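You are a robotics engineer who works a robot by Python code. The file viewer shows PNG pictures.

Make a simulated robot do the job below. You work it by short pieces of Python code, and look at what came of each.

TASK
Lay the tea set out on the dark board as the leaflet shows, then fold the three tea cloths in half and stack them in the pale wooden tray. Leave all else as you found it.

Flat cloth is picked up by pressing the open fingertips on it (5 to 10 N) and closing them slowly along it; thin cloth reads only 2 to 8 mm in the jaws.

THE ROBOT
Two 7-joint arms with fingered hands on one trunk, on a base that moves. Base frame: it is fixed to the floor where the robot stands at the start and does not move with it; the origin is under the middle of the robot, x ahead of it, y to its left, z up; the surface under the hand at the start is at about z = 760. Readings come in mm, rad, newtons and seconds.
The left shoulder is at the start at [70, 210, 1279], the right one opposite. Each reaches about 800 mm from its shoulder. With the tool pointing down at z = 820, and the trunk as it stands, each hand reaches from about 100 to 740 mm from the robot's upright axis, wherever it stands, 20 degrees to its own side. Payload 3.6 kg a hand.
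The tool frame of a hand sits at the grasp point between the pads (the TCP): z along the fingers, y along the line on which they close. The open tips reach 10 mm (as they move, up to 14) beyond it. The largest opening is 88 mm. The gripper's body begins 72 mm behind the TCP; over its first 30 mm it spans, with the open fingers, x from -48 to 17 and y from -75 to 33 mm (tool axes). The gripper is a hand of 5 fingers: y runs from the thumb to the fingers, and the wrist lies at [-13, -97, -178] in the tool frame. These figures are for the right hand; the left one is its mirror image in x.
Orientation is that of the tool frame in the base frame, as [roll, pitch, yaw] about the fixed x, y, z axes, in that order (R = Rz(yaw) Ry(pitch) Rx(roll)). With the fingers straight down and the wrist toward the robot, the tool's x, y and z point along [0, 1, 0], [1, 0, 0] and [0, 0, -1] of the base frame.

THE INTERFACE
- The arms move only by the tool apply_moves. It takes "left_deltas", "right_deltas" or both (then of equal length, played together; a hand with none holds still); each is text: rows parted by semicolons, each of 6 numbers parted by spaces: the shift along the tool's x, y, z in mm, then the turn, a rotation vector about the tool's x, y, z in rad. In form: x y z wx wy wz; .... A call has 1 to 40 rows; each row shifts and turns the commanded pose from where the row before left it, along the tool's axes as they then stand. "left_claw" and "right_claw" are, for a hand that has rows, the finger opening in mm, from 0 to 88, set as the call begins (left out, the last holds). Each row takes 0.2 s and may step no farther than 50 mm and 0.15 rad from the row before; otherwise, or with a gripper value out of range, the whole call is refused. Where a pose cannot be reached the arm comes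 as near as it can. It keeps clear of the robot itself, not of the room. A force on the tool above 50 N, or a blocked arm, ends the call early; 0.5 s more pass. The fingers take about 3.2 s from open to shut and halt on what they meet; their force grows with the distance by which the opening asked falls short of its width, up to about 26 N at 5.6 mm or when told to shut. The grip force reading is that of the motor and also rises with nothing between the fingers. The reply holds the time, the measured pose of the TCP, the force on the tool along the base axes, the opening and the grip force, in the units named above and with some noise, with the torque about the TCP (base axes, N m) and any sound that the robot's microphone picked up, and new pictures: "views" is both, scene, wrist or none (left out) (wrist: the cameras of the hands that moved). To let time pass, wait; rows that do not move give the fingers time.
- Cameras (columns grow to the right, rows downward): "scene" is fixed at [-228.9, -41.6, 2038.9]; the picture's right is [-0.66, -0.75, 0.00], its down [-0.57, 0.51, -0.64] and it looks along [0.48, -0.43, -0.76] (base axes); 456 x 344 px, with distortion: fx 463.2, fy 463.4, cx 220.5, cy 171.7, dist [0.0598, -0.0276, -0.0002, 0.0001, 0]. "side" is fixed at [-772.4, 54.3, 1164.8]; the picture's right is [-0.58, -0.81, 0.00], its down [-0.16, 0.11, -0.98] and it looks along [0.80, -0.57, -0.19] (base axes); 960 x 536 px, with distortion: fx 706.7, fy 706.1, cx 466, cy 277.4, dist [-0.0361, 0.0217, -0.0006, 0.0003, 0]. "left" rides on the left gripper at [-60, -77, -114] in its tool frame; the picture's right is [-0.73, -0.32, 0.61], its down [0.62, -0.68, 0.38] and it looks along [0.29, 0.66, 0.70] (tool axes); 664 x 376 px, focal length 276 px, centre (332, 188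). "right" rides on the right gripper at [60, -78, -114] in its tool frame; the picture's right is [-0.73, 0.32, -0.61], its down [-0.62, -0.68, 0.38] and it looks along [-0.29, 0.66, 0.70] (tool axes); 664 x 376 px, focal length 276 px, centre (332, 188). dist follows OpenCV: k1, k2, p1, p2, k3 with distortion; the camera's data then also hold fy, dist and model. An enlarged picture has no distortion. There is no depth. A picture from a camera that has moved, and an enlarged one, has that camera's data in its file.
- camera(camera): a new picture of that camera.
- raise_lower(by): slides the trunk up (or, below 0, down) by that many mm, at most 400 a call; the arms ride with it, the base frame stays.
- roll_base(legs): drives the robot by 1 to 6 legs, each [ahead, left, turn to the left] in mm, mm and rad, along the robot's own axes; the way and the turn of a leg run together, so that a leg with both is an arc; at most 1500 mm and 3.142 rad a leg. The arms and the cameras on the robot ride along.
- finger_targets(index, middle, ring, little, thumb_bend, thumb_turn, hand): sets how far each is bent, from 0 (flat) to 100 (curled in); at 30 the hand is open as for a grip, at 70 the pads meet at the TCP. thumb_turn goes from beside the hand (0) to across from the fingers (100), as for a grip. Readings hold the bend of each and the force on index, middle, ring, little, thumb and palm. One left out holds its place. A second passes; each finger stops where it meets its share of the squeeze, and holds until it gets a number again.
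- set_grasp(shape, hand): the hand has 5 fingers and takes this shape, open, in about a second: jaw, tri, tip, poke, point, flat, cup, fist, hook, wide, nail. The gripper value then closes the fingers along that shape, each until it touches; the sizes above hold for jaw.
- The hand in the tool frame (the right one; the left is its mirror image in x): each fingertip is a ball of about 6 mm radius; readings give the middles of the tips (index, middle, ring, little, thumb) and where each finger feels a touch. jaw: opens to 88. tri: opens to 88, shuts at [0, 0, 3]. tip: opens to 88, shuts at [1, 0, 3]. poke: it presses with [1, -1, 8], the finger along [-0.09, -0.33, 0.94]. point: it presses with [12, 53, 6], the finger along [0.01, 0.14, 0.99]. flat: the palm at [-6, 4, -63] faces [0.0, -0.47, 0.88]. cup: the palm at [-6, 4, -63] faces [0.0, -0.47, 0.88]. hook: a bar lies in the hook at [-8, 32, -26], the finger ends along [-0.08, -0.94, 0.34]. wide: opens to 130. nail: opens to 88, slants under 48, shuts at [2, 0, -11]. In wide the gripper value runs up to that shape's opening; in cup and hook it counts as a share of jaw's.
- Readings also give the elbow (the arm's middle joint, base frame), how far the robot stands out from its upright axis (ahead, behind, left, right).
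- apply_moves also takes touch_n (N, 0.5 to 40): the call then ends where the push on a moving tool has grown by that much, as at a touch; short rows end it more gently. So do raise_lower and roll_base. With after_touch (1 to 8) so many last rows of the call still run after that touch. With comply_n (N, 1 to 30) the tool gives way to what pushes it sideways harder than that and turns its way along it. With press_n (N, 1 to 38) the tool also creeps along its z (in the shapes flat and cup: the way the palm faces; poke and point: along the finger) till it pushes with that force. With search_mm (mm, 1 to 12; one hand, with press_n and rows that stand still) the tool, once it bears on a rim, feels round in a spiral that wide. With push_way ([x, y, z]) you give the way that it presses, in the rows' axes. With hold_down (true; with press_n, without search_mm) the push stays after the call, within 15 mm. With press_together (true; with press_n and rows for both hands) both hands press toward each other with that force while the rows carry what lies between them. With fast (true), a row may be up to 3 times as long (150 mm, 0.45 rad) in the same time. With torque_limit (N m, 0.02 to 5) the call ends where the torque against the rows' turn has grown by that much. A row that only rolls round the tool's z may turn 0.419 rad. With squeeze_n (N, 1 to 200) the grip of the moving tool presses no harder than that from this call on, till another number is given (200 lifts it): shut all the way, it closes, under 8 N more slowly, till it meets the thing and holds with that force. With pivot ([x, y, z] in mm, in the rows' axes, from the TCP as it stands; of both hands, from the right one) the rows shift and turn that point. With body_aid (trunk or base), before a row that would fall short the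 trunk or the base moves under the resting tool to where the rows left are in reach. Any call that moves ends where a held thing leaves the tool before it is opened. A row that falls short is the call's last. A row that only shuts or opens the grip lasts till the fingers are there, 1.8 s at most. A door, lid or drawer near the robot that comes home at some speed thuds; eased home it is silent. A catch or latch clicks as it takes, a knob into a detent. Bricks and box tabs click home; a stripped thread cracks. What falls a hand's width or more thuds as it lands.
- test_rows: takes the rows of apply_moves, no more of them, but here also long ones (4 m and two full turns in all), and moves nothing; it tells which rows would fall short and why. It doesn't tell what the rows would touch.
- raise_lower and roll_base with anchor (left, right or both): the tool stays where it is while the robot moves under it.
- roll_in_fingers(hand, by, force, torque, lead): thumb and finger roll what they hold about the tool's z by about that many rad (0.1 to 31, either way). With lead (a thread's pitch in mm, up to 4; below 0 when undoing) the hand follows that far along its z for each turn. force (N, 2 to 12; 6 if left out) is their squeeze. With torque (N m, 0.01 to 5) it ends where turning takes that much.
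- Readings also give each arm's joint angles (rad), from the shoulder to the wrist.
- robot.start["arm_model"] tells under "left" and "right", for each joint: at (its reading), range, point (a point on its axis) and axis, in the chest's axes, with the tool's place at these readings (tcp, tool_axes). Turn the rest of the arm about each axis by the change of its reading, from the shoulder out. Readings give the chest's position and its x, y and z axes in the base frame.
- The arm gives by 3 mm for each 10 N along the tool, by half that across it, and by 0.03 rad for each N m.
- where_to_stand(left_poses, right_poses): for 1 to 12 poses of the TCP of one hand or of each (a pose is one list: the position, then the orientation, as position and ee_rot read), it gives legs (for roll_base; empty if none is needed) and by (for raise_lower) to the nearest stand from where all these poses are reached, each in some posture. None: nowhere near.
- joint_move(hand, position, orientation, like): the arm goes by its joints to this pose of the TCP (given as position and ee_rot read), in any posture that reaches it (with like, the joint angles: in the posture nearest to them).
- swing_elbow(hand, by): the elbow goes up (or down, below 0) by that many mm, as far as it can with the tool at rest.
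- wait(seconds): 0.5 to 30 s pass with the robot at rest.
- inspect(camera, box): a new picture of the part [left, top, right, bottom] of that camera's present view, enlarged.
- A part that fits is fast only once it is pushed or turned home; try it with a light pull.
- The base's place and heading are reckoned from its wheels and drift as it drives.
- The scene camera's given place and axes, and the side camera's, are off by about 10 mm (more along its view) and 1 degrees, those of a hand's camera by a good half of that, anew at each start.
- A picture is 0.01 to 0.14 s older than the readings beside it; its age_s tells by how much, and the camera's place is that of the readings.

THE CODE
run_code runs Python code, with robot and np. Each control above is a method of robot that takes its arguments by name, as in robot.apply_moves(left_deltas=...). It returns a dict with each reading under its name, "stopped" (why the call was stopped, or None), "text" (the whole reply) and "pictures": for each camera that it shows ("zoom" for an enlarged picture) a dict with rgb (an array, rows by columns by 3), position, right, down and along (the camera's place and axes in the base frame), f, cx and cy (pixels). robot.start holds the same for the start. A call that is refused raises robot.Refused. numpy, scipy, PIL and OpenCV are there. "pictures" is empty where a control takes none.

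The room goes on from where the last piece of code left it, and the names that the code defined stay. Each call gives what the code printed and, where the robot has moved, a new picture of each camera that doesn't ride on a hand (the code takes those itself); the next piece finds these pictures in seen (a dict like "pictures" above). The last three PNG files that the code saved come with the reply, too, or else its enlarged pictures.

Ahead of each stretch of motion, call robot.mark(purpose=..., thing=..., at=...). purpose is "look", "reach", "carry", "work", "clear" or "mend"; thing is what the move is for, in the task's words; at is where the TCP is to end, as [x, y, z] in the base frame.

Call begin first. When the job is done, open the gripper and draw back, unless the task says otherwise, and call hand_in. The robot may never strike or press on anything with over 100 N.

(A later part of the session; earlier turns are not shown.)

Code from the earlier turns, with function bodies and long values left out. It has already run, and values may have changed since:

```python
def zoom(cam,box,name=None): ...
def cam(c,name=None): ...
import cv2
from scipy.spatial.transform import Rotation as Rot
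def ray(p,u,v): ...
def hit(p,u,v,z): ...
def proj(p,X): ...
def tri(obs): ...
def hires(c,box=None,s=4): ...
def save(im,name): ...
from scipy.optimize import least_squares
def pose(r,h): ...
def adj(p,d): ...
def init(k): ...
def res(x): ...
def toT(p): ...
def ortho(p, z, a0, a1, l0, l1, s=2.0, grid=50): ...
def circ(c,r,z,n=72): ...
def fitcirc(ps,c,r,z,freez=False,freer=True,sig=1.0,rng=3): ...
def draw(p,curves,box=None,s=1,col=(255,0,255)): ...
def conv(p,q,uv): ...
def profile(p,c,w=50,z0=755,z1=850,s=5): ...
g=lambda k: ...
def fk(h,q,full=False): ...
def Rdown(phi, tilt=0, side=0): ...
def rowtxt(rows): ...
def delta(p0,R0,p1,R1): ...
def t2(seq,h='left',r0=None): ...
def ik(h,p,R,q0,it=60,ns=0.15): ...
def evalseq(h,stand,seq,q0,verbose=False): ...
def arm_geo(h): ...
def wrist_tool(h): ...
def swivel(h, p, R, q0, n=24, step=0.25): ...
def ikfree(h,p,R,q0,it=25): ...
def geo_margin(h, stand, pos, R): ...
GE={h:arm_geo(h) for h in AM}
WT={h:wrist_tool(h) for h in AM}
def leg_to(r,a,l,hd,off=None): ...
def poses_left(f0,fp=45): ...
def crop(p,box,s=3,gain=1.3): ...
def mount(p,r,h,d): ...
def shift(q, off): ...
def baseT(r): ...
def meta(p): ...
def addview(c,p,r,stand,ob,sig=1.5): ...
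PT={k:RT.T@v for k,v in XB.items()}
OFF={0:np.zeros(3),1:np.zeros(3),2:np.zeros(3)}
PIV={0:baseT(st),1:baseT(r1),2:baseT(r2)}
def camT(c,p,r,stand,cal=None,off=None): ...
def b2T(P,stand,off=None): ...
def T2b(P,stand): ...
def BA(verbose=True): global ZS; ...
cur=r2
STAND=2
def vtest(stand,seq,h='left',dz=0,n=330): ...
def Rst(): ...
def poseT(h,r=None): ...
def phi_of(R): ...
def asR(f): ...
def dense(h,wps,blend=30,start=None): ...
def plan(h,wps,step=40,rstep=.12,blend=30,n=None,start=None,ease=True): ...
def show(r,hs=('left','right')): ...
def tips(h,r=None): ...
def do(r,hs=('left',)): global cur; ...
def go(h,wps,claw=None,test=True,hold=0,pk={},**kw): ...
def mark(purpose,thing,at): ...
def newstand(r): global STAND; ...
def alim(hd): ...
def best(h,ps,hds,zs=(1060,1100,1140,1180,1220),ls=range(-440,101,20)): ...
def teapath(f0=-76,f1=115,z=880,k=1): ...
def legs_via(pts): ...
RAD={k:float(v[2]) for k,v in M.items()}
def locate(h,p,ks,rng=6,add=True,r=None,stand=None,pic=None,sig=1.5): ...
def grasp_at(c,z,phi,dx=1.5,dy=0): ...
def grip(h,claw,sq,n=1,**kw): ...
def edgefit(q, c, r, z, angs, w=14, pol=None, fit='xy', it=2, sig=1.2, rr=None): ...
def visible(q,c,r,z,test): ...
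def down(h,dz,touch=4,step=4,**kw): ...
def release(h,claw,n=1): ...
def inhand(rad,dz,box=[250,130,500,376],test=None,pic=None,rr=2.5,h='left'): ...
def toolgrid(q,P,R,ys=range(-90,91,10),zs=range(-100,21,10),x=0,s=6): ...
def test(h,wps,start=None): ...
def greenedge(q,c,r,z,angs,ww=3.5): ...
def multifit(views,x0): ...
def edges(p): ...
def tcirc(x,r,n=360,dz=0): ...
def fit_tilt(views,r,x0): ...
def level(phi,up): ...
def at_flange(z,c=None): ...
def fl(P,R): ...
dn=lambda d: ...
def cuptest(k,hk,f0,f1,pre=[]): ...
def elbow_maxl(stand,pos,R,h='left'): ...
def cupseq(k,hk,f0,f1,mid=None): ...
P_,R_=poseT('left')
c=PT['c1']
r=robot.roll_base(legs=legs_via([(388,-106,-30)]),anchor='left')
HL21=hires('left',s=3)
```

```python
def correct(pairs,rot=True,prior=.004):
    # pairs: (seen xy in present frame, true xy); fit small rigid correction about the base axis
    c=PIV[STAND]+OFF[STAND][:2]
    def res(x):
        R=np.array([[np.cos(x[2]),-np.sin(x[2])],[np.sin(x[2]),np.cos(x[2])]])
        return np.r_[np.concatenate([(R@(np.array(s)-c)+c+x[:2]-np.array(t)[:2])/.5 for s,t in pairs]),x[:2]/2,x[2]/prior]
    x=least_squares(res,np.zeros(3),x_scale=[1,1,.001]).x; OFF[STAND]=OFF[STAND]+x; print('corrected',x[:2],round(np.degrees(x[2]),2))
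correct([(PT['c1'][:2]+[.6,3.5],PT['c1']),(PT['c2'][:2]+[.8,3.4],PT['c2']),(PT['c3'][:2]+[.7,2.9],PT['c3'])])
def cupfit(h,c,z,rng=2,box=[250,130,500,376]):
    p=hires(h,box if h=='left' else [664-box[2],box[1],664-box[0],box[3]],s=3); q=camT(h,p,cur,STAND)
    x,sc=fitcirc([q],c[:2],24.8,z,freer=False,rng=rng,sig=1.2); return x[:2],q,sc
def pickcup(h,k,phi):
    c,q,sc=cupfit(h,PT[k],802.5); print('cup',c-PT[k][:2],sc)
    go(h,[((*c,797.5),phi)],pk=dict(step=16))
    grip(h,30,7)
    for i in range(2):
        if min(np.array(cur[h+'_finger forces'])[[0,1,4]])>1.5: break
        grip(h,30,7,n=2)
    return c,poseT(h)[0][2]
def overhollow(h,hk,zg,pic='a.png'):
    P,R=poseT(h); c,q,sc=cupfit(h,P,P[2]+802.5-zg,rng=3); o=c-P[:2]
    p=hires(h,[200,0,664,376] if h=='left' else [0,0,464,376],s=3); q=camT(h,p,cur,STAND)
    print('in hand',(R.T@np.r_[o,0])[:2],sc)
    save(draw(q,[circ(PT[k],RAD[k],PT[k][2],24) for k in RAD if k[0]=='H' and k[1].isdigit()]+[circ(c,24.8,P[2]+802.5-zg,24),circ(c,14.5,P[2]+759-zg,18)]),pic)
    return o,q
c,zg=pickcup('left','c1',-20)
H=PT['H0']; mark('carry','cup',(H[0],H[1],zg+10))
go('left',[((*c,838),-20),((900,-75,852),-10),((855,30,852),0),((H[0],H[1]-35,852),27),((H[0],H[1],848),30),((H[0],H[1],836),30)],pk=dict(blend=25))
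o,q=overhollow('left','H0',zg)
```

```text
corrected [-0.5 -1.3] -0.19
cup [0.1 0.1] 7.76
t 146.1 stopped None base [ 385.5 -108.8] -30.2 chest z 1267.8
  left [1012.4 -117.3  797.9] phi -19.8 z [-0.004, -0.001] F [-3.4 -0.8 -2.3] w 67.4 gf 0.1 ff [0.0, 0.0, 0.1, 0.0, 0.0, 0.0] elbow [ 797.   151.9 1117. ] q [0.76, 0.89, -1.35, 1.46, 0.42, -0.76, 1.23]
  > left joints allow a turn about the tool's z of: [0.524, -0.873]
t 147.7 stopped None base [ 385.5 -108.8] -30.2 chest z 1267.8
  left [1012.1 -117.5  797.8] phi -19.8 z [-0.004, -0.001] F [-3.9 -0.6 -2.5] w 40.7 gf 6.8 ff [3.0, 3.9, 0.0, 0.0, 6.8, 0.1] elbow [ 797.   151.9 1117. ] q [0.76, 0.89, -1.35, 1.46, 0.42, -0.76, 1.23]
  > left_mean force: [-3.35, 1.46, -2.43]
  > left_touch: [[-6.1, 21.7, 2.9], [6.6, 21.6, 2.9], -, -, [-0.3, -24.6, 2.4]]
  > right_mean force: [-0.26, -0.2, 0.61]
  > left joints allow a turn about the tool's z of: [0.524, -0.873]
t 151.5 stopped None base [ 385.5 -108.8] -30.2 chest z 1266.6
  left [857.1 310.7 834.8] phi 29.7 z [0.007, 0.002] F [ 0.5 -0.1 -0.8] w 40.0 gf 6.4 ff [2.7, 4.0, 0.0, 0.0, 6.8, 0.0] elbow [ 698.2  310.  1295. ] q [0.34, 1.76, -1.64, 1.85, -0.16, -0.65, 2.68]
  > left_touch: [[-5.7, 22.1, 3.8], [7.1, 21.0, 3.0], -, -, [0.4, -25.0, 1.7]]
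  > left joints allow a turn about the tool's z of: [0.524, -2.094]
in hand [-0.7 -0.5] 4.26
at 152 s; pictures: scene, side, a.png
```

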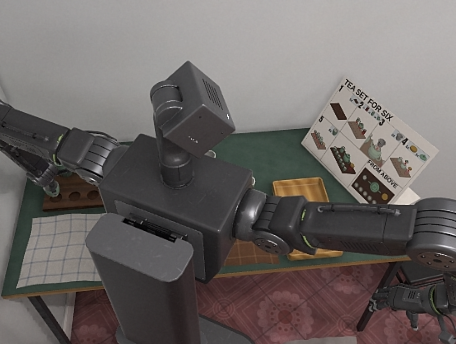

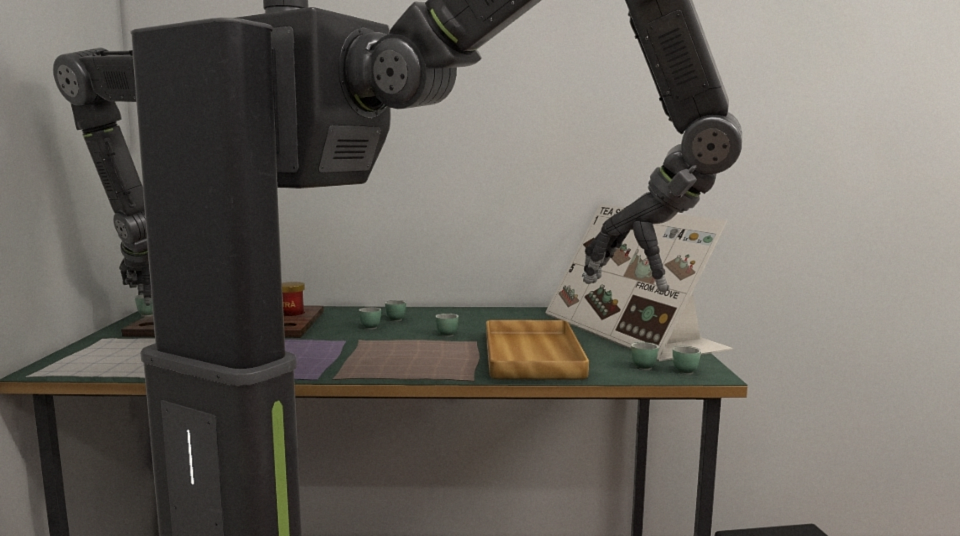

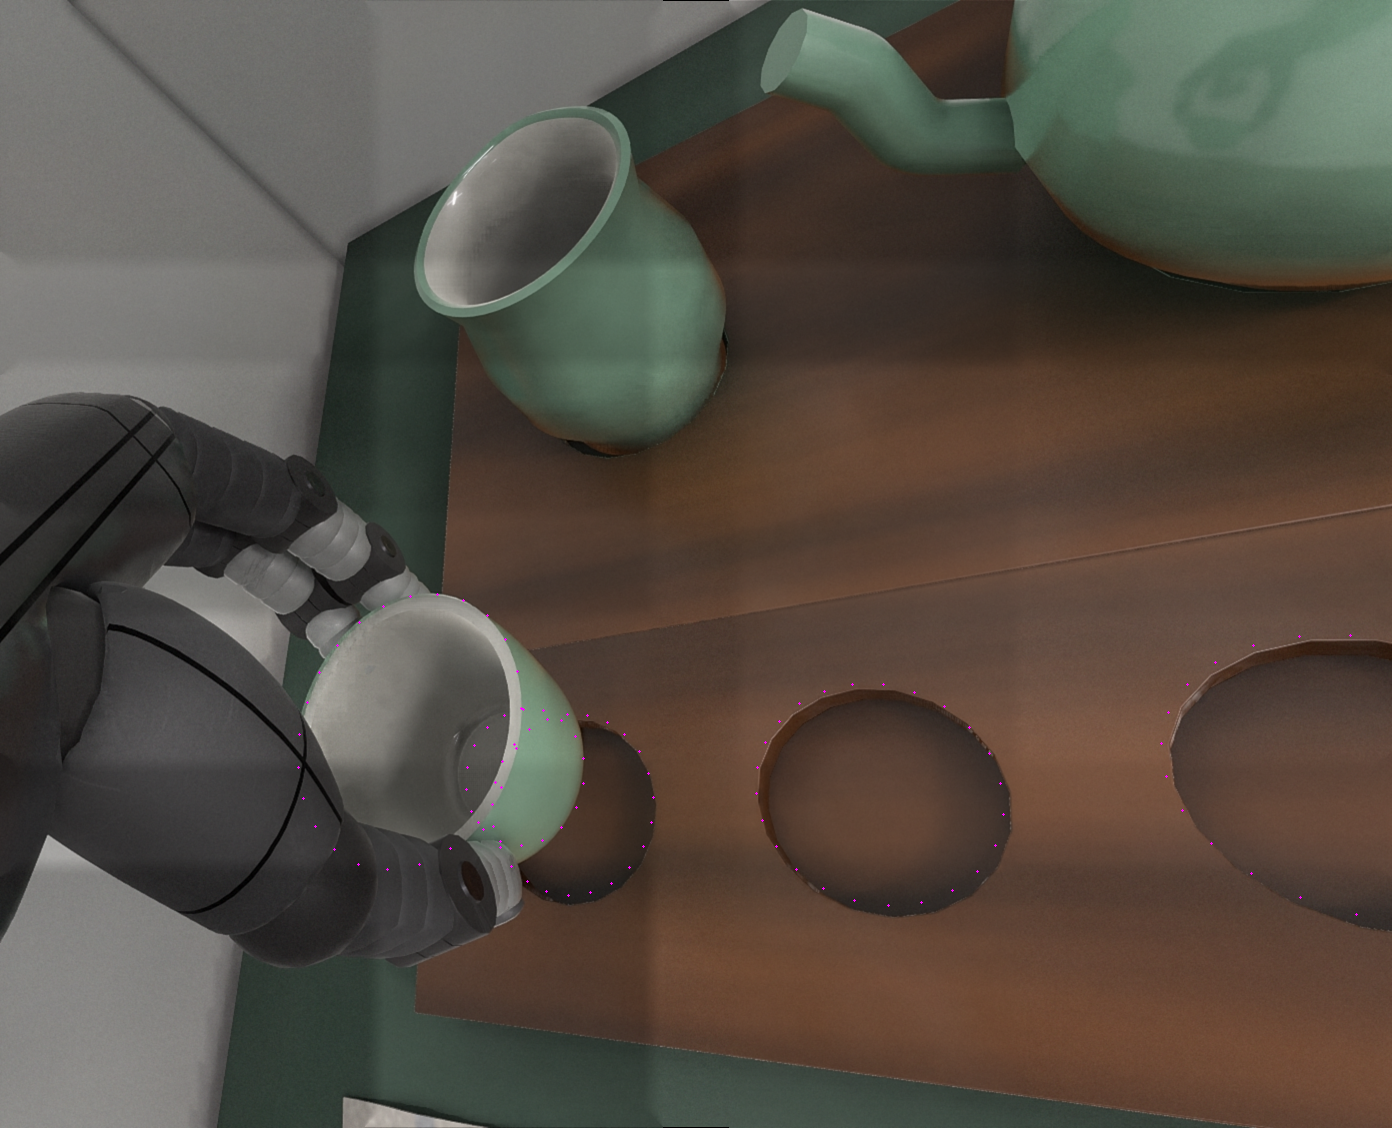

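```python
def seehollows(q,ks):
    out=[]
    for k in ks:
        an=visible(q,PT[k],RAD[k],PT[k][2],lambda u,v:True)
        c_,r_,e=edgefit(q,PT[k],RAD[k],PT[k][2],an,rr=3); x,sc=fitcirc([q],c_,RAD[k],PT[k][2],freer=False,rng=1); print(k,c_-PT[k][:2],x[:2]-PT[k][:2],e,len(an)); out.append((x[:2],PT[k]))
    return out
def setcup(h,hk,o,zg,phi,d=(0,0)):
    tgt=PT[hk][:2]+d-o
    go(h,[((*tgt,zg+24),phi),((*tgt,zg+16),phi)],pk=dict(step=9,blend=5))
    print(test(h,[((*tgt,zg+6),phi)]))
    down(h,11,3,2.75); print('rise',poseT(h)[0][2]-zg)
correct(seehollows(q,['H1','H2']))
setcup('left','H0',o,zg,30)
p=hires('left',[250,130,500,376],s=3); save(p,'a.png')
zd=hires('side',[115,280,175,340],s=6); save(cv2.resize(zd['rgb'],None,fx=2,fy=2,interpolation=cv2.INTER_CUBIC),'b.png')
```

```text
H1 [-1.4 -0.6] [-1.3 -0.7] 0.22 90
H2 [-1.4 -0.8] [-1.2 -0.8] 0.2 48
corrected [1.1 0.8] -0.01
t 152.7 stopped None base [ 386.7 -108. ] -30.2 chest z 1266.6
  left [855.8 309.9 814. ] phi 30.2 z [-0.003, -0.005] F [ 0.8 -0.6 -0.4] w 40.0 gf 6.9 ff [2.7, 4.1, 0.1, 0.0, 6.7, 0.0] elbow [ 704.8  308.5 1277. ] q [0.33, 1.7, -1.66, 1.8, -0.17, -0.65, 2.71]
  > left_touch: [[-5.5, 21.4, 3.4], [6.9, 21.0, 3.4], -, -, [1.0, -24.4, 1.8]]
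  > left joints allow a turn about the tool's z of: [0.524, -2.094]
every row is in reach
t 154.0 stopped stopped in row 4 (left hand): the force on the tool changed by as much as was asked; the commanded pose now lies on the row's line, as far along as the tool got base [ 386.7 -108. ] -30.2 chest z 1266.6
  left [855.6 309.  807.3] phi 30.1 z [-0.003, -0.005] F [-0.2  0.3  2.3] w 39.8 gf 6.8 ff [2.7, 3.9, 0.0, 0.0, 7.0, 0.0] elbow [ 706.8  307.5 1270. ] q [0.33, 1.68, -1.66, 1.78, -0.18, -0.66, 2.72]
  > left_touch: [[-6.2, 22.4, 3.3], [7.7, 21.6, 2.5], -, -, [0.2, -25.5, 2.2]]
  > left joints allow a turn about the tool's z of: [0.524, -2.094]
  > stopped in row 4 (left hand): the force on the tool changed by as much as was asked; the commanded pose now lies on the row's line, as far along as the tool got
rise 9.500000000000114
at 154 s; pictures: scene, side, a.png, b.png
```

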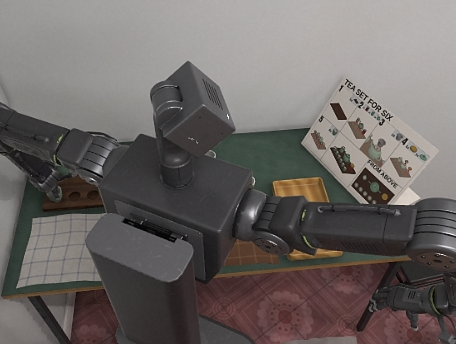

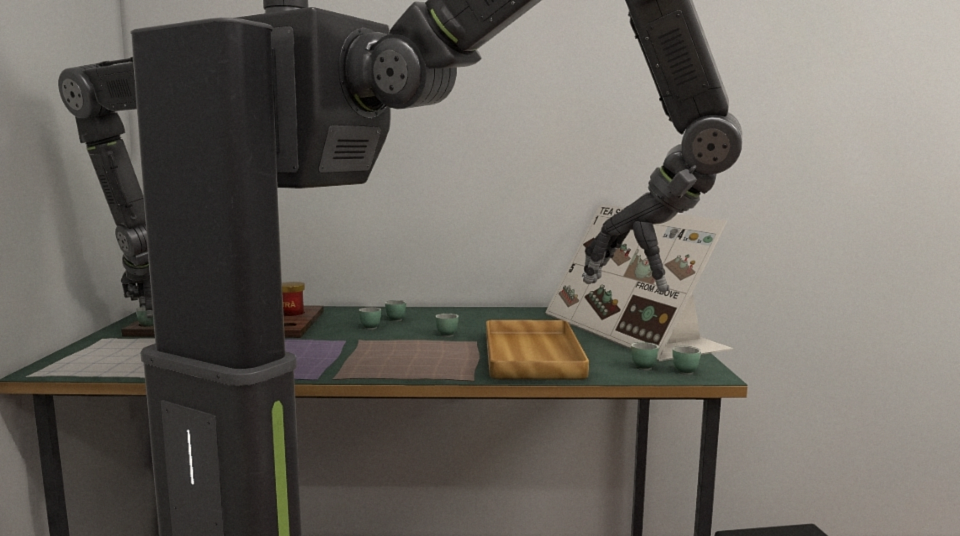

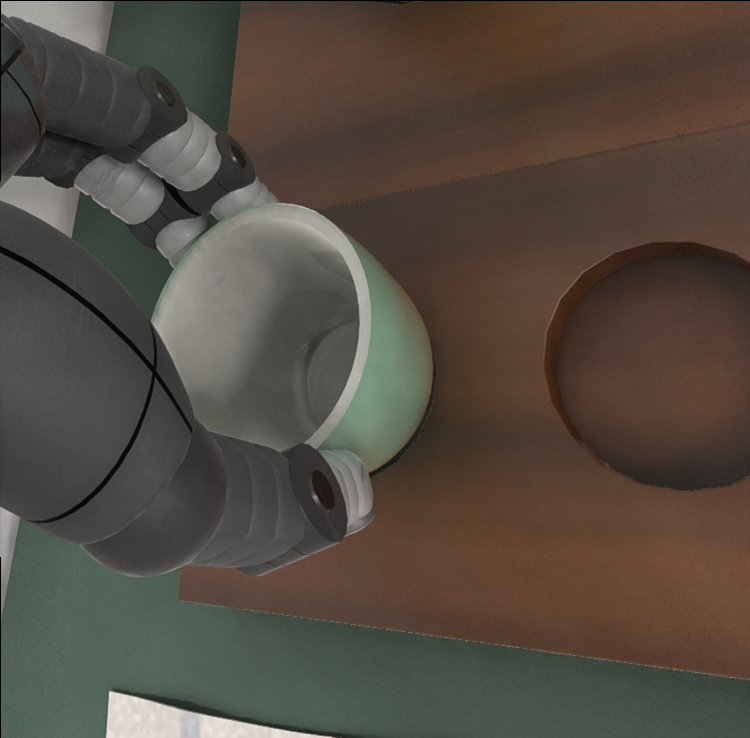

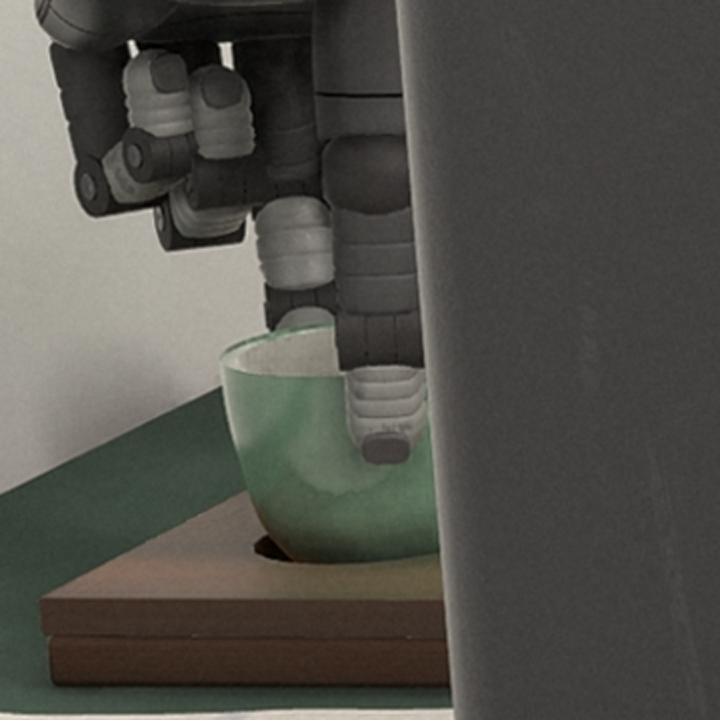

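```python
def nextcup(k,hk,f0,f1,via,via2):
    global o,q,zg
    P_,R_=poseT('left'); c=PT[k]; fn=phi_of(R_)
    mark('clear','cup',P_+[0,0,32]); release('left',64)
    mark('reach','cup',(c[0],c[1],797))
    go('left',[(P_+[0,0,36],fn),((via[0],via[1],850),(fn+f0)/2),((c[0],c[1],846),f0),((c[0],c[1],826),f0)],claw=66,pk=dict(blend=20))
    c,zg=pickcup('left',k,f0)
    H=PT[hk]; mark('carry','cup',(H[0],H[1],zg+10))
    go('left',[((*c,842),f0),((via2[0],via2[1],858),(f0+f1)/2),((H[0],H[1]-30,852),f1-2),((H[0],H[1],846),f1),((H[0],H[1],834),f1)],pk=dict(blend=22))
    o,q=overhollow('left',hk,zg)
nextcup('c3','H1',-25,20,(855,20),(855,20))
pr=seehollows(q,['H2','H3'])
```

```text
t 155.6 stopped None base [ 386.7 -108. ] -30.2 chest z 1266.6
  left [854.9 309.9 807. ] phi 30.1 z [-0.003, -0.005] F [-1. -1.  0.] w 64.9 gf 0.1 ff [0.0, 0.0, 0.0, 0.0, 0.0, 0.2] elbow [ 706.8  307.5 1270. ] q [0.33, 1.68, -1.66, 1.78, -0.18, -0.66, 2.72]
  > left_mean force: [-0.88, 0.11, 0.28]
  > right_mean force: [-0.51, -0.43, 0.71]
  > left joints allow a turn about the tool's z of: [0.524, -2.094]
t 159.4 stopped None base [ 386.7 -108. ] -30.2 chest z 1267.1
  left [ 899.  -179.6  825.3] phi -25.1 z [0.001, 0.005] F [-4.4 -0.4 -2.9] w 65.8 gf 0.1 ff [0.1, 0.0, 0.1, 0.0, 0.0, 0.0] elbow [ 791.7  147.9 1102. ] q [0.71, 0.85, -1.37, 1.85, 0.24, -1.09, 1.38]
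  > left joints allow a turn about the tool's z of: [0.873, -0.349]
cup [1.1 0.5] 7.24
t 160.5 stopped None base [ 386.7 -108. ] -30.2 chest z 1266.7
  left [ 900.1 -176.6  797.3] phi -24.9 z [-0.001, 0.001] F [-4.   0.1 -2.6] w 65.8 gf 0.0 ff [0.0, 0.0, 0.1, 0.0, 0.0, 0.0] elbow [ 787.4  143.5 1093. ] q [0.68, 0.83, -1.4, 1.77, 0.19, -1.02, 1.42]
  > left joints allow a turn about the tool's z of: [0.873, -0.524]
t 161.9 stopped None base [ 386.7 -108. ] -30.2 chest z 1266.7
  left [ 900.1 -176.7  797.4] phi -24.9 z [0.0, -0.0] F [-3.8 -0.4 -2.6] w 40.7 gf 7.0 ff [3.3, 3.3, 0.0, 0.1, 6.5, 0.0] elbow [ 787.4  143.5 1093. ] q [0.68, 0.83, -1.4, 1.77, 0.19, -1.02, 1.42]
  > left_mean force: [-3.26, 2.28, -2.61]
  > left_touch: [[-8.3, 22.9, 3.3], [5.4, 22.0, 2.9], -, -, [0.2, -22.6, 2.0]]
  > right_mean force: [-0.51, -0.38, 0.43]
  > left joints allow a turn about the tool's z of: [0.873, -0.524]
t 165.3 stopped None base [ 386.7 -108. ] -30.2 chest z 1267.6
  left [854.8 248.1 832.8] phi 20.0 z [-0.0, -0.0] F [-0.6 -0.3 -0.1] w 40.7 gf 7.6 ff [3.2, 3.3, 0.0, 0.0, 6.4, 0.0] elbow [ 705.4  307.7 1287. ] q [0.28, 1.73, -1.55, 1.98, -0.19, -0.74, 2.55]
  > left_touch: [[-7.0, 22.3, 3.3], [5.3, 22.0, 2.6], -, -, [0.1, -23.0, 0.9]]
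  > left joints allow a turn about the tool's z of: [0.698, -1.745]
in hand [-1.9  1.1] 4.67
H2 [0.2 0.1] [0.2 0. ] 0.21 90
H3 [0.4 0.2] [0.6 0. ] 0.2 61
at 165 s; pictures: scene, side, a.png
```

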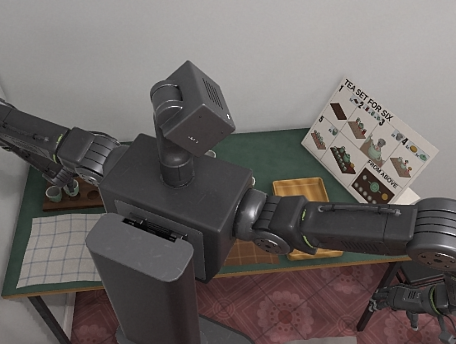

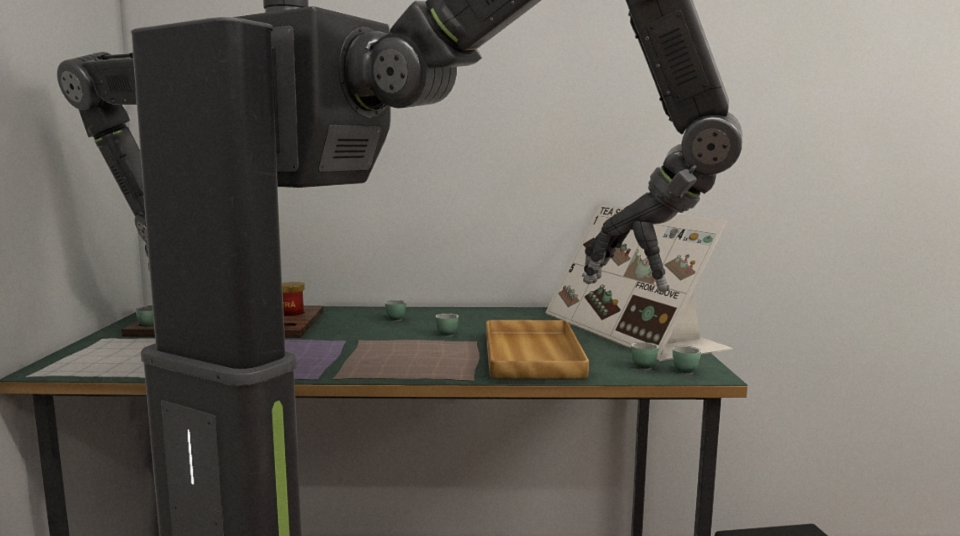

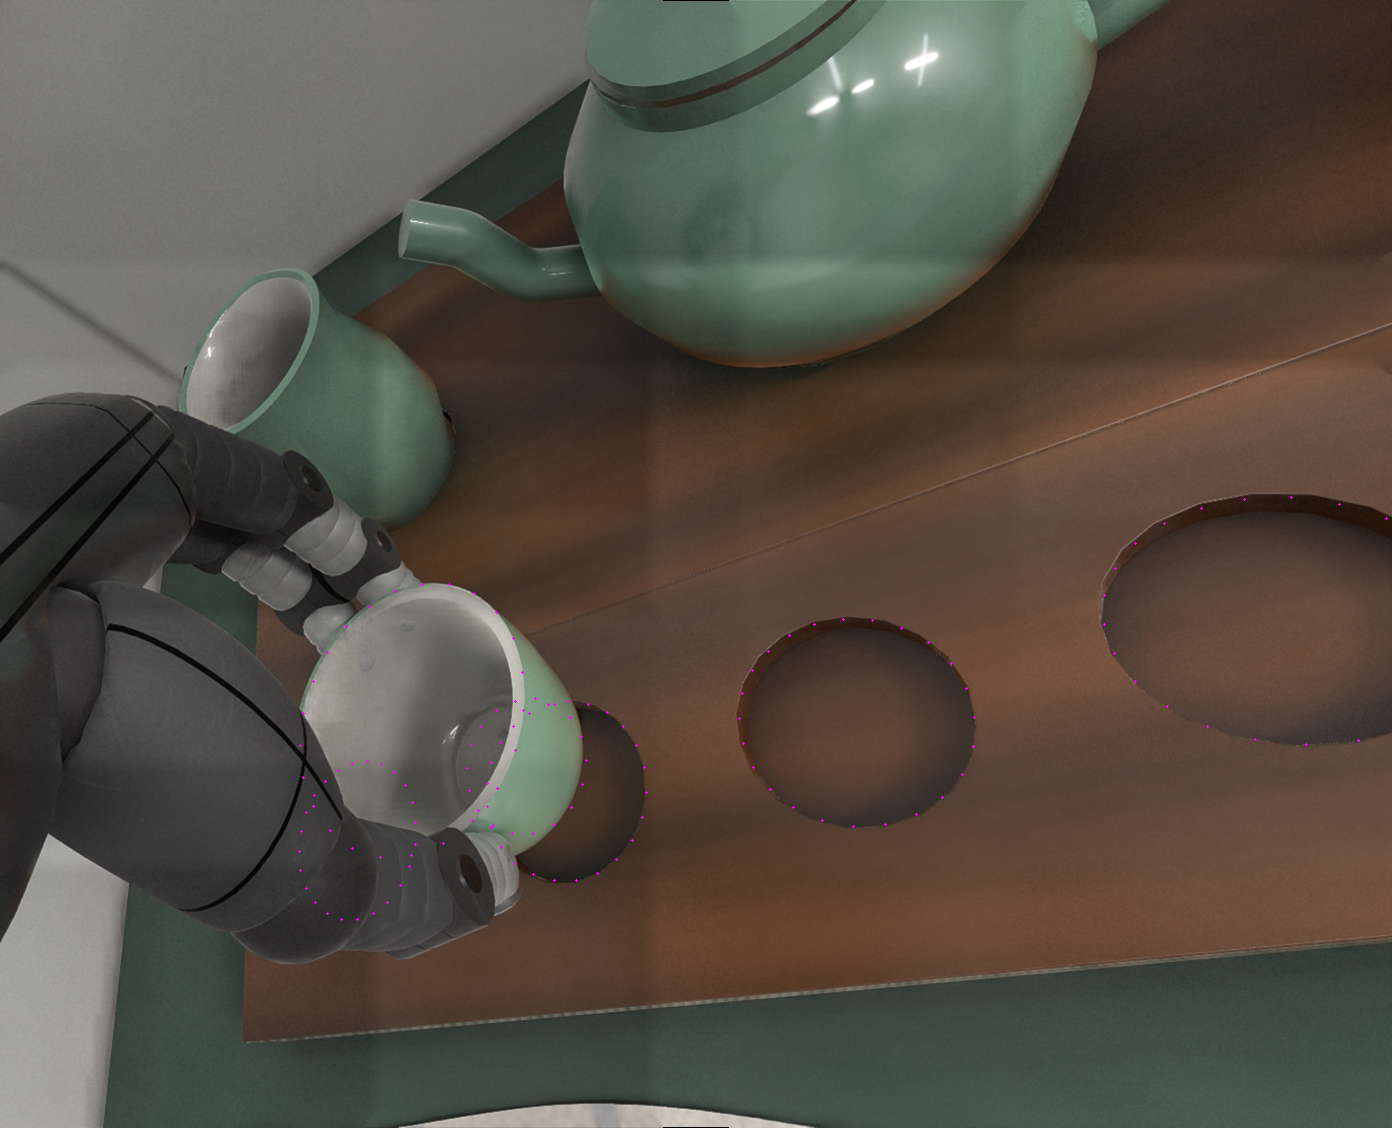

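```python
setcup('left','H1',o,zg,20)
rise=poseT('left')[0][2]-zg; assert 7.5<rise<12, rise
nextcup('c2','H2',-30,10,(860,-30),(860,-30))
pr=seehollows(q,['H3','H4'])
```

```text
t 166.5 stopped None base [ 386.7 -108. ] -30.2 chest z 1267.6
  left [853.1 248.7 814.3] phi 20.0 z [-0.0, -0.0] F [-1.7  0.3 -1. ] w 40.7 gf 6.7 ff [3.3, 3.2, 0.0, 0.0, 6.6, 0.0] elbow [ 709.4  305.6 1270. ] q [0.28, 1.67, -1.57, 1.92, -0.22, -0.75, 2.58]
  > left_touch: [[-6.9, 22.8, 3.0], [4.8, 22.1, 3.5], -, -, [0.6, -23.6, 1.4]]
  > left joints allow a turn about the tool's z of: [0.698, -1.745]
every row is in reach
t 167.9 stopped stopped in row 4 (left hand): the force on the tool changed by as much as was asked; the commanded pose now lies on the row's line, as far along as the tool got base [ 386.7 -108. ] -30.2 chest z 1267.6
  left [853.2 248.4 806.6] phi 20.0 z [-0.0, -0.0] F [ 0.6 -0.1  0.3] w 40.7 gf 7.1 ff [3.3, 3.3, 0.0, 0.0, 6.5, 0.1] elbow [ 711.4  304.6 1263. ] q [0.27, 1.65, -1.57, 1.9, -0.23, -0.75, 2.58]
  > left_touch: [[-6.9, 22.9, 3.7], [5.1, 22.2, 3.1], -, -, [-0.5, -23.2, 2.1]]
  > left joints allow a turn about the tool's z of: [0.698, -1.745]
  > stopped in row 4 (left hand): the force on the tool changed by as much as was asked; the commanded pose now lies on the row's line, as far along as the tool got
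rise 9.200000000000045
t 169.6 stopped None base [ 386.7 -108. ] -30.2 chest z 1267.6
  left [852.6 248.2 806.6] phi 20.0 z [-0.0, -0.0] F [ 0.7 -0.1  0. ] w 63.9 gf 0.2 ff [0.0, 0.0, 0.0, 0.1, 0.0, 0.0] elbow [ 711.4  304.6 1263. ] q [0.27, 1.65, -1.57, 1.9, -0.23, -0.75, 2.59]
  > left_mean force: [0.62, -0.74, 0.35]
  > right_mean force: [-0.17, -0.03, 0.21]
  > left joints allow a turn about the tool's z of: [0.698, -1.745]
t 173.3 stopped None base [ 386.7 -108. ] -30.2 chest z 1267.5
  left [ 974.5 -228.5  826.7] phi -29.9 z [-0.001, 0.001] F [-4.5 -0.5 -1.9] w 65.8 gf 0.0 ff [0.0, 0.1, 0.1, 0.0, 0.0, 0.1] elbow [ 809.6   94.2 1102. ] q [0.83, 0.7, -1.34, 1.5, 0.43, -0.9, 1.1]
  > left joints allow a turn about the tool's z of: [0.524, -0.698]
cup [1.3 0.7] 7.63
t 174.5 stopped None base [ 386.7 -108. ] -30.2 chest z 1267.5
  left [ 974.3 -226.9  796.5] phi -29.9 z [-0.002, -0.001] F [-3.2  0.8 -2.2] w 65.8 gf 0.1 ff [0.0, 0.1, 0.0, 0.0, 0.1, 0.1] elbow [ 801.9   86.1 1089. ] q [0.79, 0.66, -1.34, 1.41, 0.39, -0.83, 1.11]
  > left joints allow a turn about the tool's z of: [0.524, -0.873]
t 176.0 stopped None base [ 386.7 -108. ] -30.2 chest z 1267.5
  left [ 974.8 -226.8  796.7] phi -29.9 z [-0.002, -0.001] F [-3.3  0.1 -2.6] w 40.5 gf 7.1 ff [3.6, 3.1, 0.0, 0.0, 6.8, 0.0] elbow [ 802.7   86.7 1089. ] q [0.79, 0.66, -1.34, 1.4, 0.39, -0.83, 1.11]
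  > left_mean force: [-2.46, 2.34, -2.31]
  > left_touch: [[-7.2, 22.8, 3.2], [7.4, 20.6, 3.2], -, -, [-0.4, -23.8, 2.5]]
  > right_mean force: [-0.62, -0.17, 0.58]
  > left joints allow a turn about the tool's z of: [0.524, -0.873]
t 179.3 stopped None base [ 386.7 -108. ] -30.2 chest z 1267.2
  left [856.  186.4 832.9] phi 9.7 z [0.008, -0.008] F [-0.3 -0.4 -1.3] w 40.5 gf 6.5 ff [3.7, 3.2, 0.0, 0.1, 6.8, 0.0] elbow [ 711.4  304.6 1273. ] q [0.25, 1.68, -1.46, 2.06, -0.22, -0.79, 2.39]
  > left_touch: [[-5.9, 22.0, 2.6], [7.1, 20.8, 3.2], -, -, [-1.0, -24.1, 1.7]]
  > left joints allow a turn about the tool's z of: [0.698, -1.571]
in hand [-0.6  1. ] 4.01
H3 [0.4 0.2] [0.4 0.2] 0.25 90
H4 [ 0.2 -0.3] [ 0.5 -0.4] 0.29 90
at 179 s; pictures: scene, side, a.png
```

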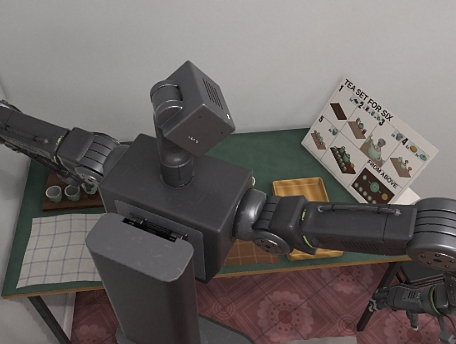

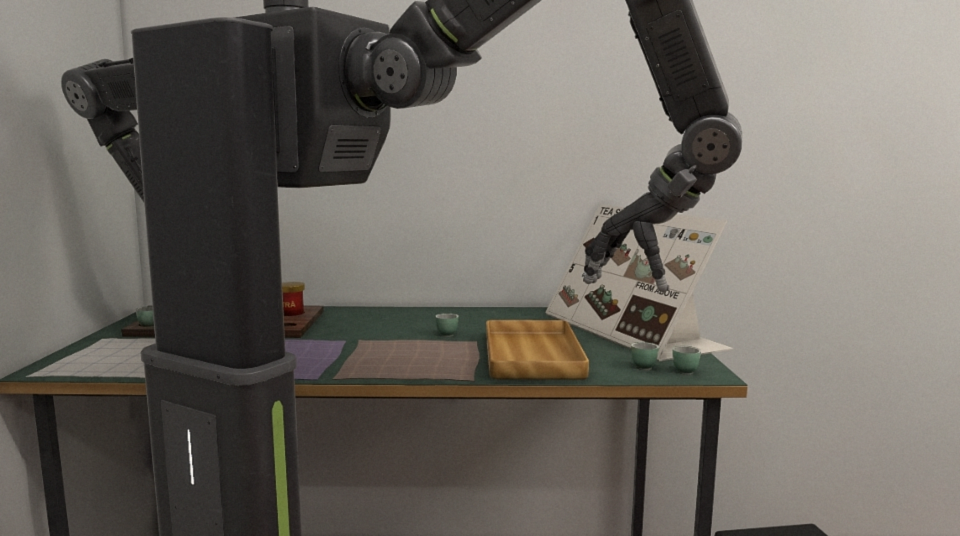

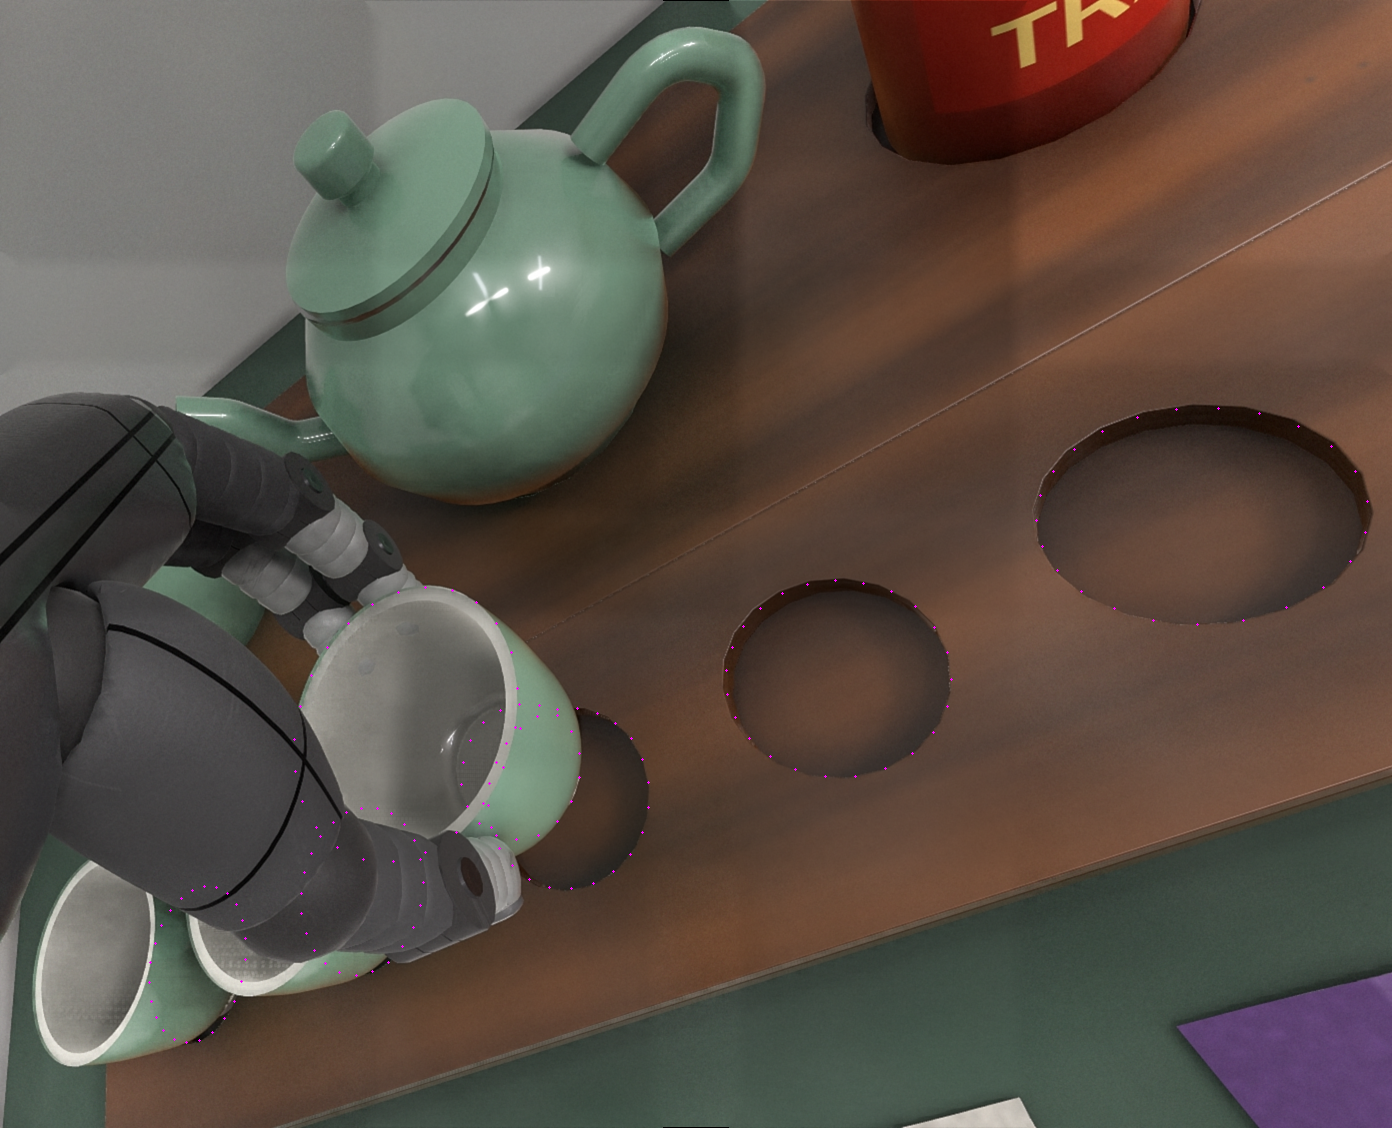

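```python
setcup('left','H2',o,zg,10)
rise=poseT('left')[0][2]-zg; assert 7.5<rise<12, rise
nextcup('c4','H3',-50,0,(845,-90),(845,-90))
pr=seehollows(q,['H4','H5'])
```

```text
t 180.5 stopped None base [ 386.7 -108. ] -30.2 chest z 1267.2
  left [853.3 186.3 812.9] phi 10.1 z [-0.001, 0.003] F [ 0.1 -0.9 -0.8] w 40.2 gf 6.8 ff [3.7, 3.7, 0.0, 0.0, 6.8, 0.0] elbow [ 715.3  302.5 1255. ] q [0.24, 1.62, -1.46, 2.01, -0.22, -0.81, 2.39]
  > left_touch: [[-5.8, 21.5, 3.5], [6.2, 22.2, 3.4], -, -, [0.3, -24.7, 2.2]]
  > left joints allow a turn about the tool's z of: [0.698, -1.571]
every row is in reach
t 181.9 stopped stopped in row 4 (left hand): the force on the tool changed by as much as was asked; the commanded pose now lies on the row's line, as far along as the tool got base [ 386.7 -108. ] -30.2 chest z 1267.1
  left [854.1 186.2 806.5] phi 10.1 z [-0.001, 0.003] F [-1.   0.2  0.1] w 40.0 gf 6.7 ff [4.1, 3.8, 0.0, 0.0, 7.1, 0.1] elbow [ 716.5  300.9 1249. ] q [0.24, 1.6, -1.46, 1.99, -0.22, -0.81, 2.39]
  > left_touch: [[-5.0, 22.0, 3.2], [5.6, 22.2, 4.1], -, -, [-0.4, -25.2, 2.3]]
  > left joints allow a turn about the tool's z of: [0.698, -1.571]
  > stopped in row 4 (left hand): the force on the tool changed by as much as was asked; the commanded pose now lies on the row's line, as far along as the tool got
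rise 9.799999999999955
t 183.5 stopped None base [ 386.7 -108. ] -30.2 chest z 1267.2
  left [853.4 186.  806.4] phi 10.1 z [-0.001, 0.003] F [-1.1  0.7 -0.4] w 61.6 gf 0.0 ff [0.0, 0.0, 0.1, 0.0, 0.0, 0.0] elbow [ 716.5  300.9 1249. ] q [0.23, 1.6, -1.46, 1.99, -0.22, -0.81, 2.39]
  > left_mean force: [-0.54, 0.77, -0.11]
  > right_mean force: [-0.34, -0.57, 0.55]
  > left joints allow a turn about the tool's z of: [0.698, -1.571]
t 187.5 stopped None base [ 386.7 -108. ] -30.2 chest z 1266.9
  left [ 840.2 -353.5  823.9] phi -50.0 z [-0.002, 0.003] F [-5.5  1.2 -2.9] w 63.2 gf 0.0 ff [0.0, 0.0, 0.0, 0.1, 0.0, 0.0] elbow [ 790.6   14.9 1069. ] q [0.81, 0.42, -1.4, 1.55, 0.35, -0.99, 0.99]
  > left joints allow a turn about the tool's z of: [0.698, -0.524]
cup [1.6 0.8] 8.41
t 188.7 stopped None base [ 386.7 -108. ] -30.2 chest z 1266.9
  left [ 840.9 -353.   797.1] phi -49.9 z [-0.004, 0.001] F [-5.4  0.7 -3.6] w 63.2 gf 0.0 ff [0.1, 0.0, 0.0, 0.1, 0.1, 0.1] elbow [ 780.7   11.4 1060. ] q [0.78, 0.39, -1.41, 1.46, 0.31, -0.92, 1.0]
  > left joints allow a turn about the tool's z of: [0.698, -0.698]
t 190.1 stopped None base [ 386.7 -108. ] -30.2 chest z 1266.9
  left [ 840.9 -353.1  797. ] phi -49.9 z [-0.004, 0.001] F [-5.3  0.5 -3.6] w 41.6 gf 6.3 ff [3.5, 2.9, 0.0, 0.0, 6.6, 0.0] elbow [ 780.7   11.4 1060. ] q [0.78, 0.39, -1.41, 1.46, 0.31, -0.92, 1.0]
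  > left_mean force: [-3.89, 3.8, -3.33]
  > left_touch: [[-5.5, 22.9, 2.9], [6.4, 23.6, 2.0], -, -, [-0.1, -23.9, 1.9]]
  > right_mean force: [-0.75, 0.21, 0.24]
  > left joints allow a turn about the tool's z of: [0.698, -0.698]
t 193.6 stopped None base [ 386.7 -108. ] -30.2 chest z 1266.6
  left [854.8 124.5 833.7] phi -0.1 z [0.006, 0.002] F [-1.1  0.9 -1.3] w 41.4 gf 6.8 ff [3.4, 3.0, 0.1, 0.0, 6.5, 0.0] elbow [ 718.5  299.9 1252. ] q [0.22, 1.61, -1.35, 2.13, -0.17, -0.85, 2.16]
  > left_touch: [[-5.7, 22.9, 3.4], [6.4, 22.6, 2.4], -, -, [0.7, -23.4, 1.7]]
  > left joints allow a turn about the tool's z of: [0.698, -0.698]
in hand [-0.6  1. ] 4.52
H4 [0.2 0.3] [0.2 0.3] 0.2 90
H5 [0.3 0. ] [ 0.3 -0. ] 0.2 90
at 194 s; pictures: scene, side, a.png
```

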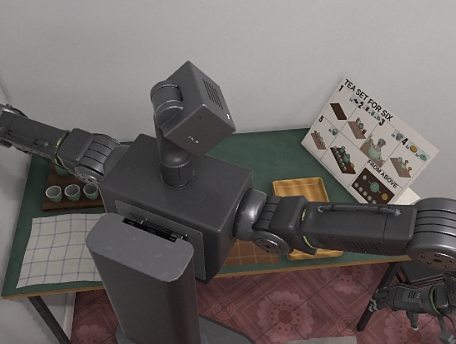

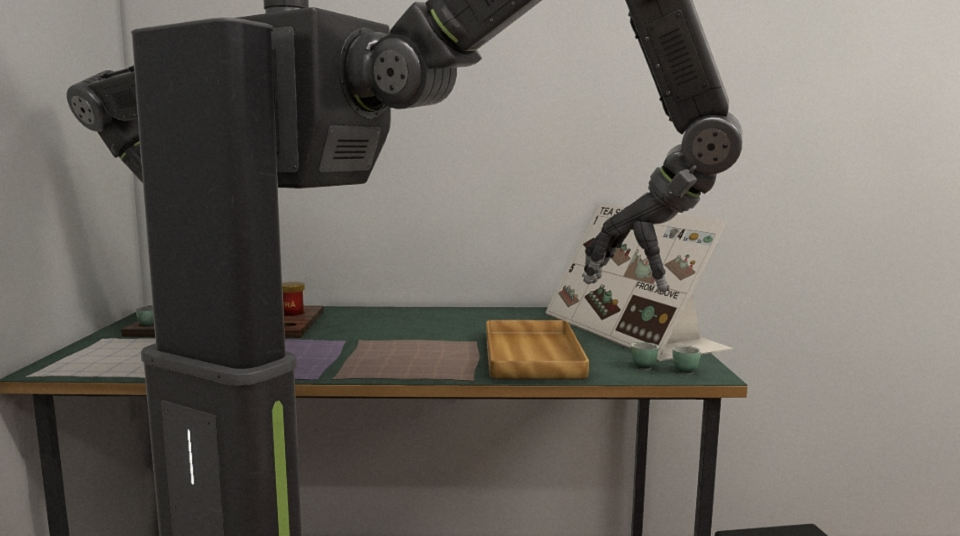

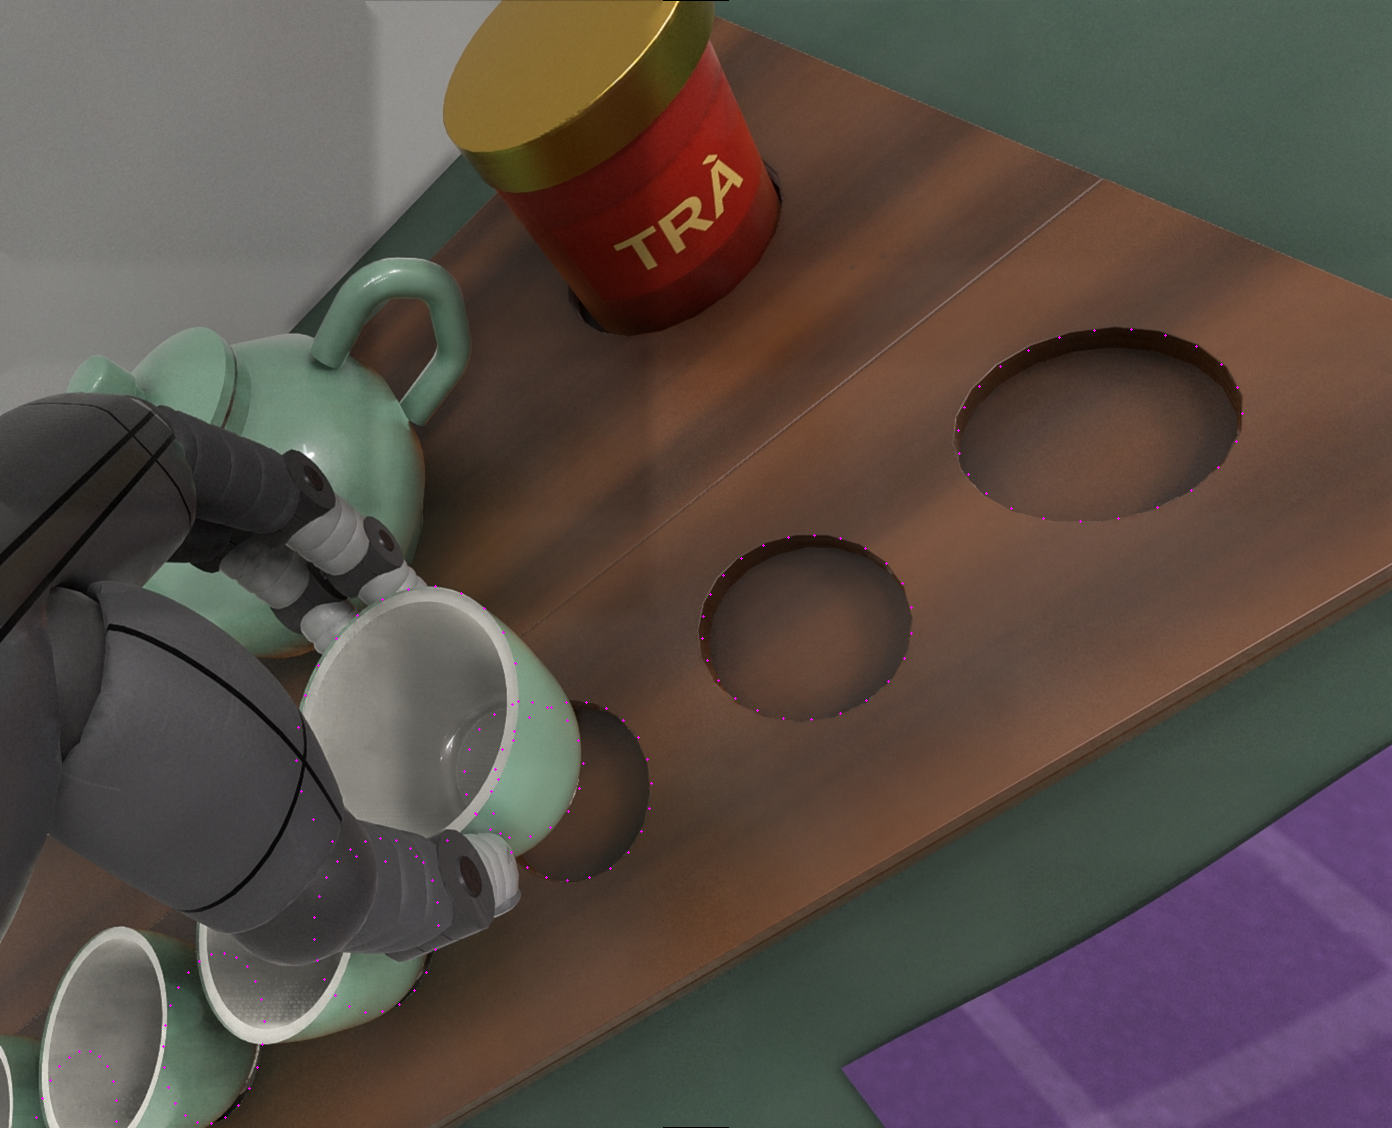

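```python
import inspect as _i
print(o, zg, poseT('left')[0], poseT('right')[0])
```

```text
[ 1.  -0.6] 797.0 [854.8 124.5 833.7] [ 242.2 -604.   993.9]
at 194 s; pictures: none, as the robot has not moved
```

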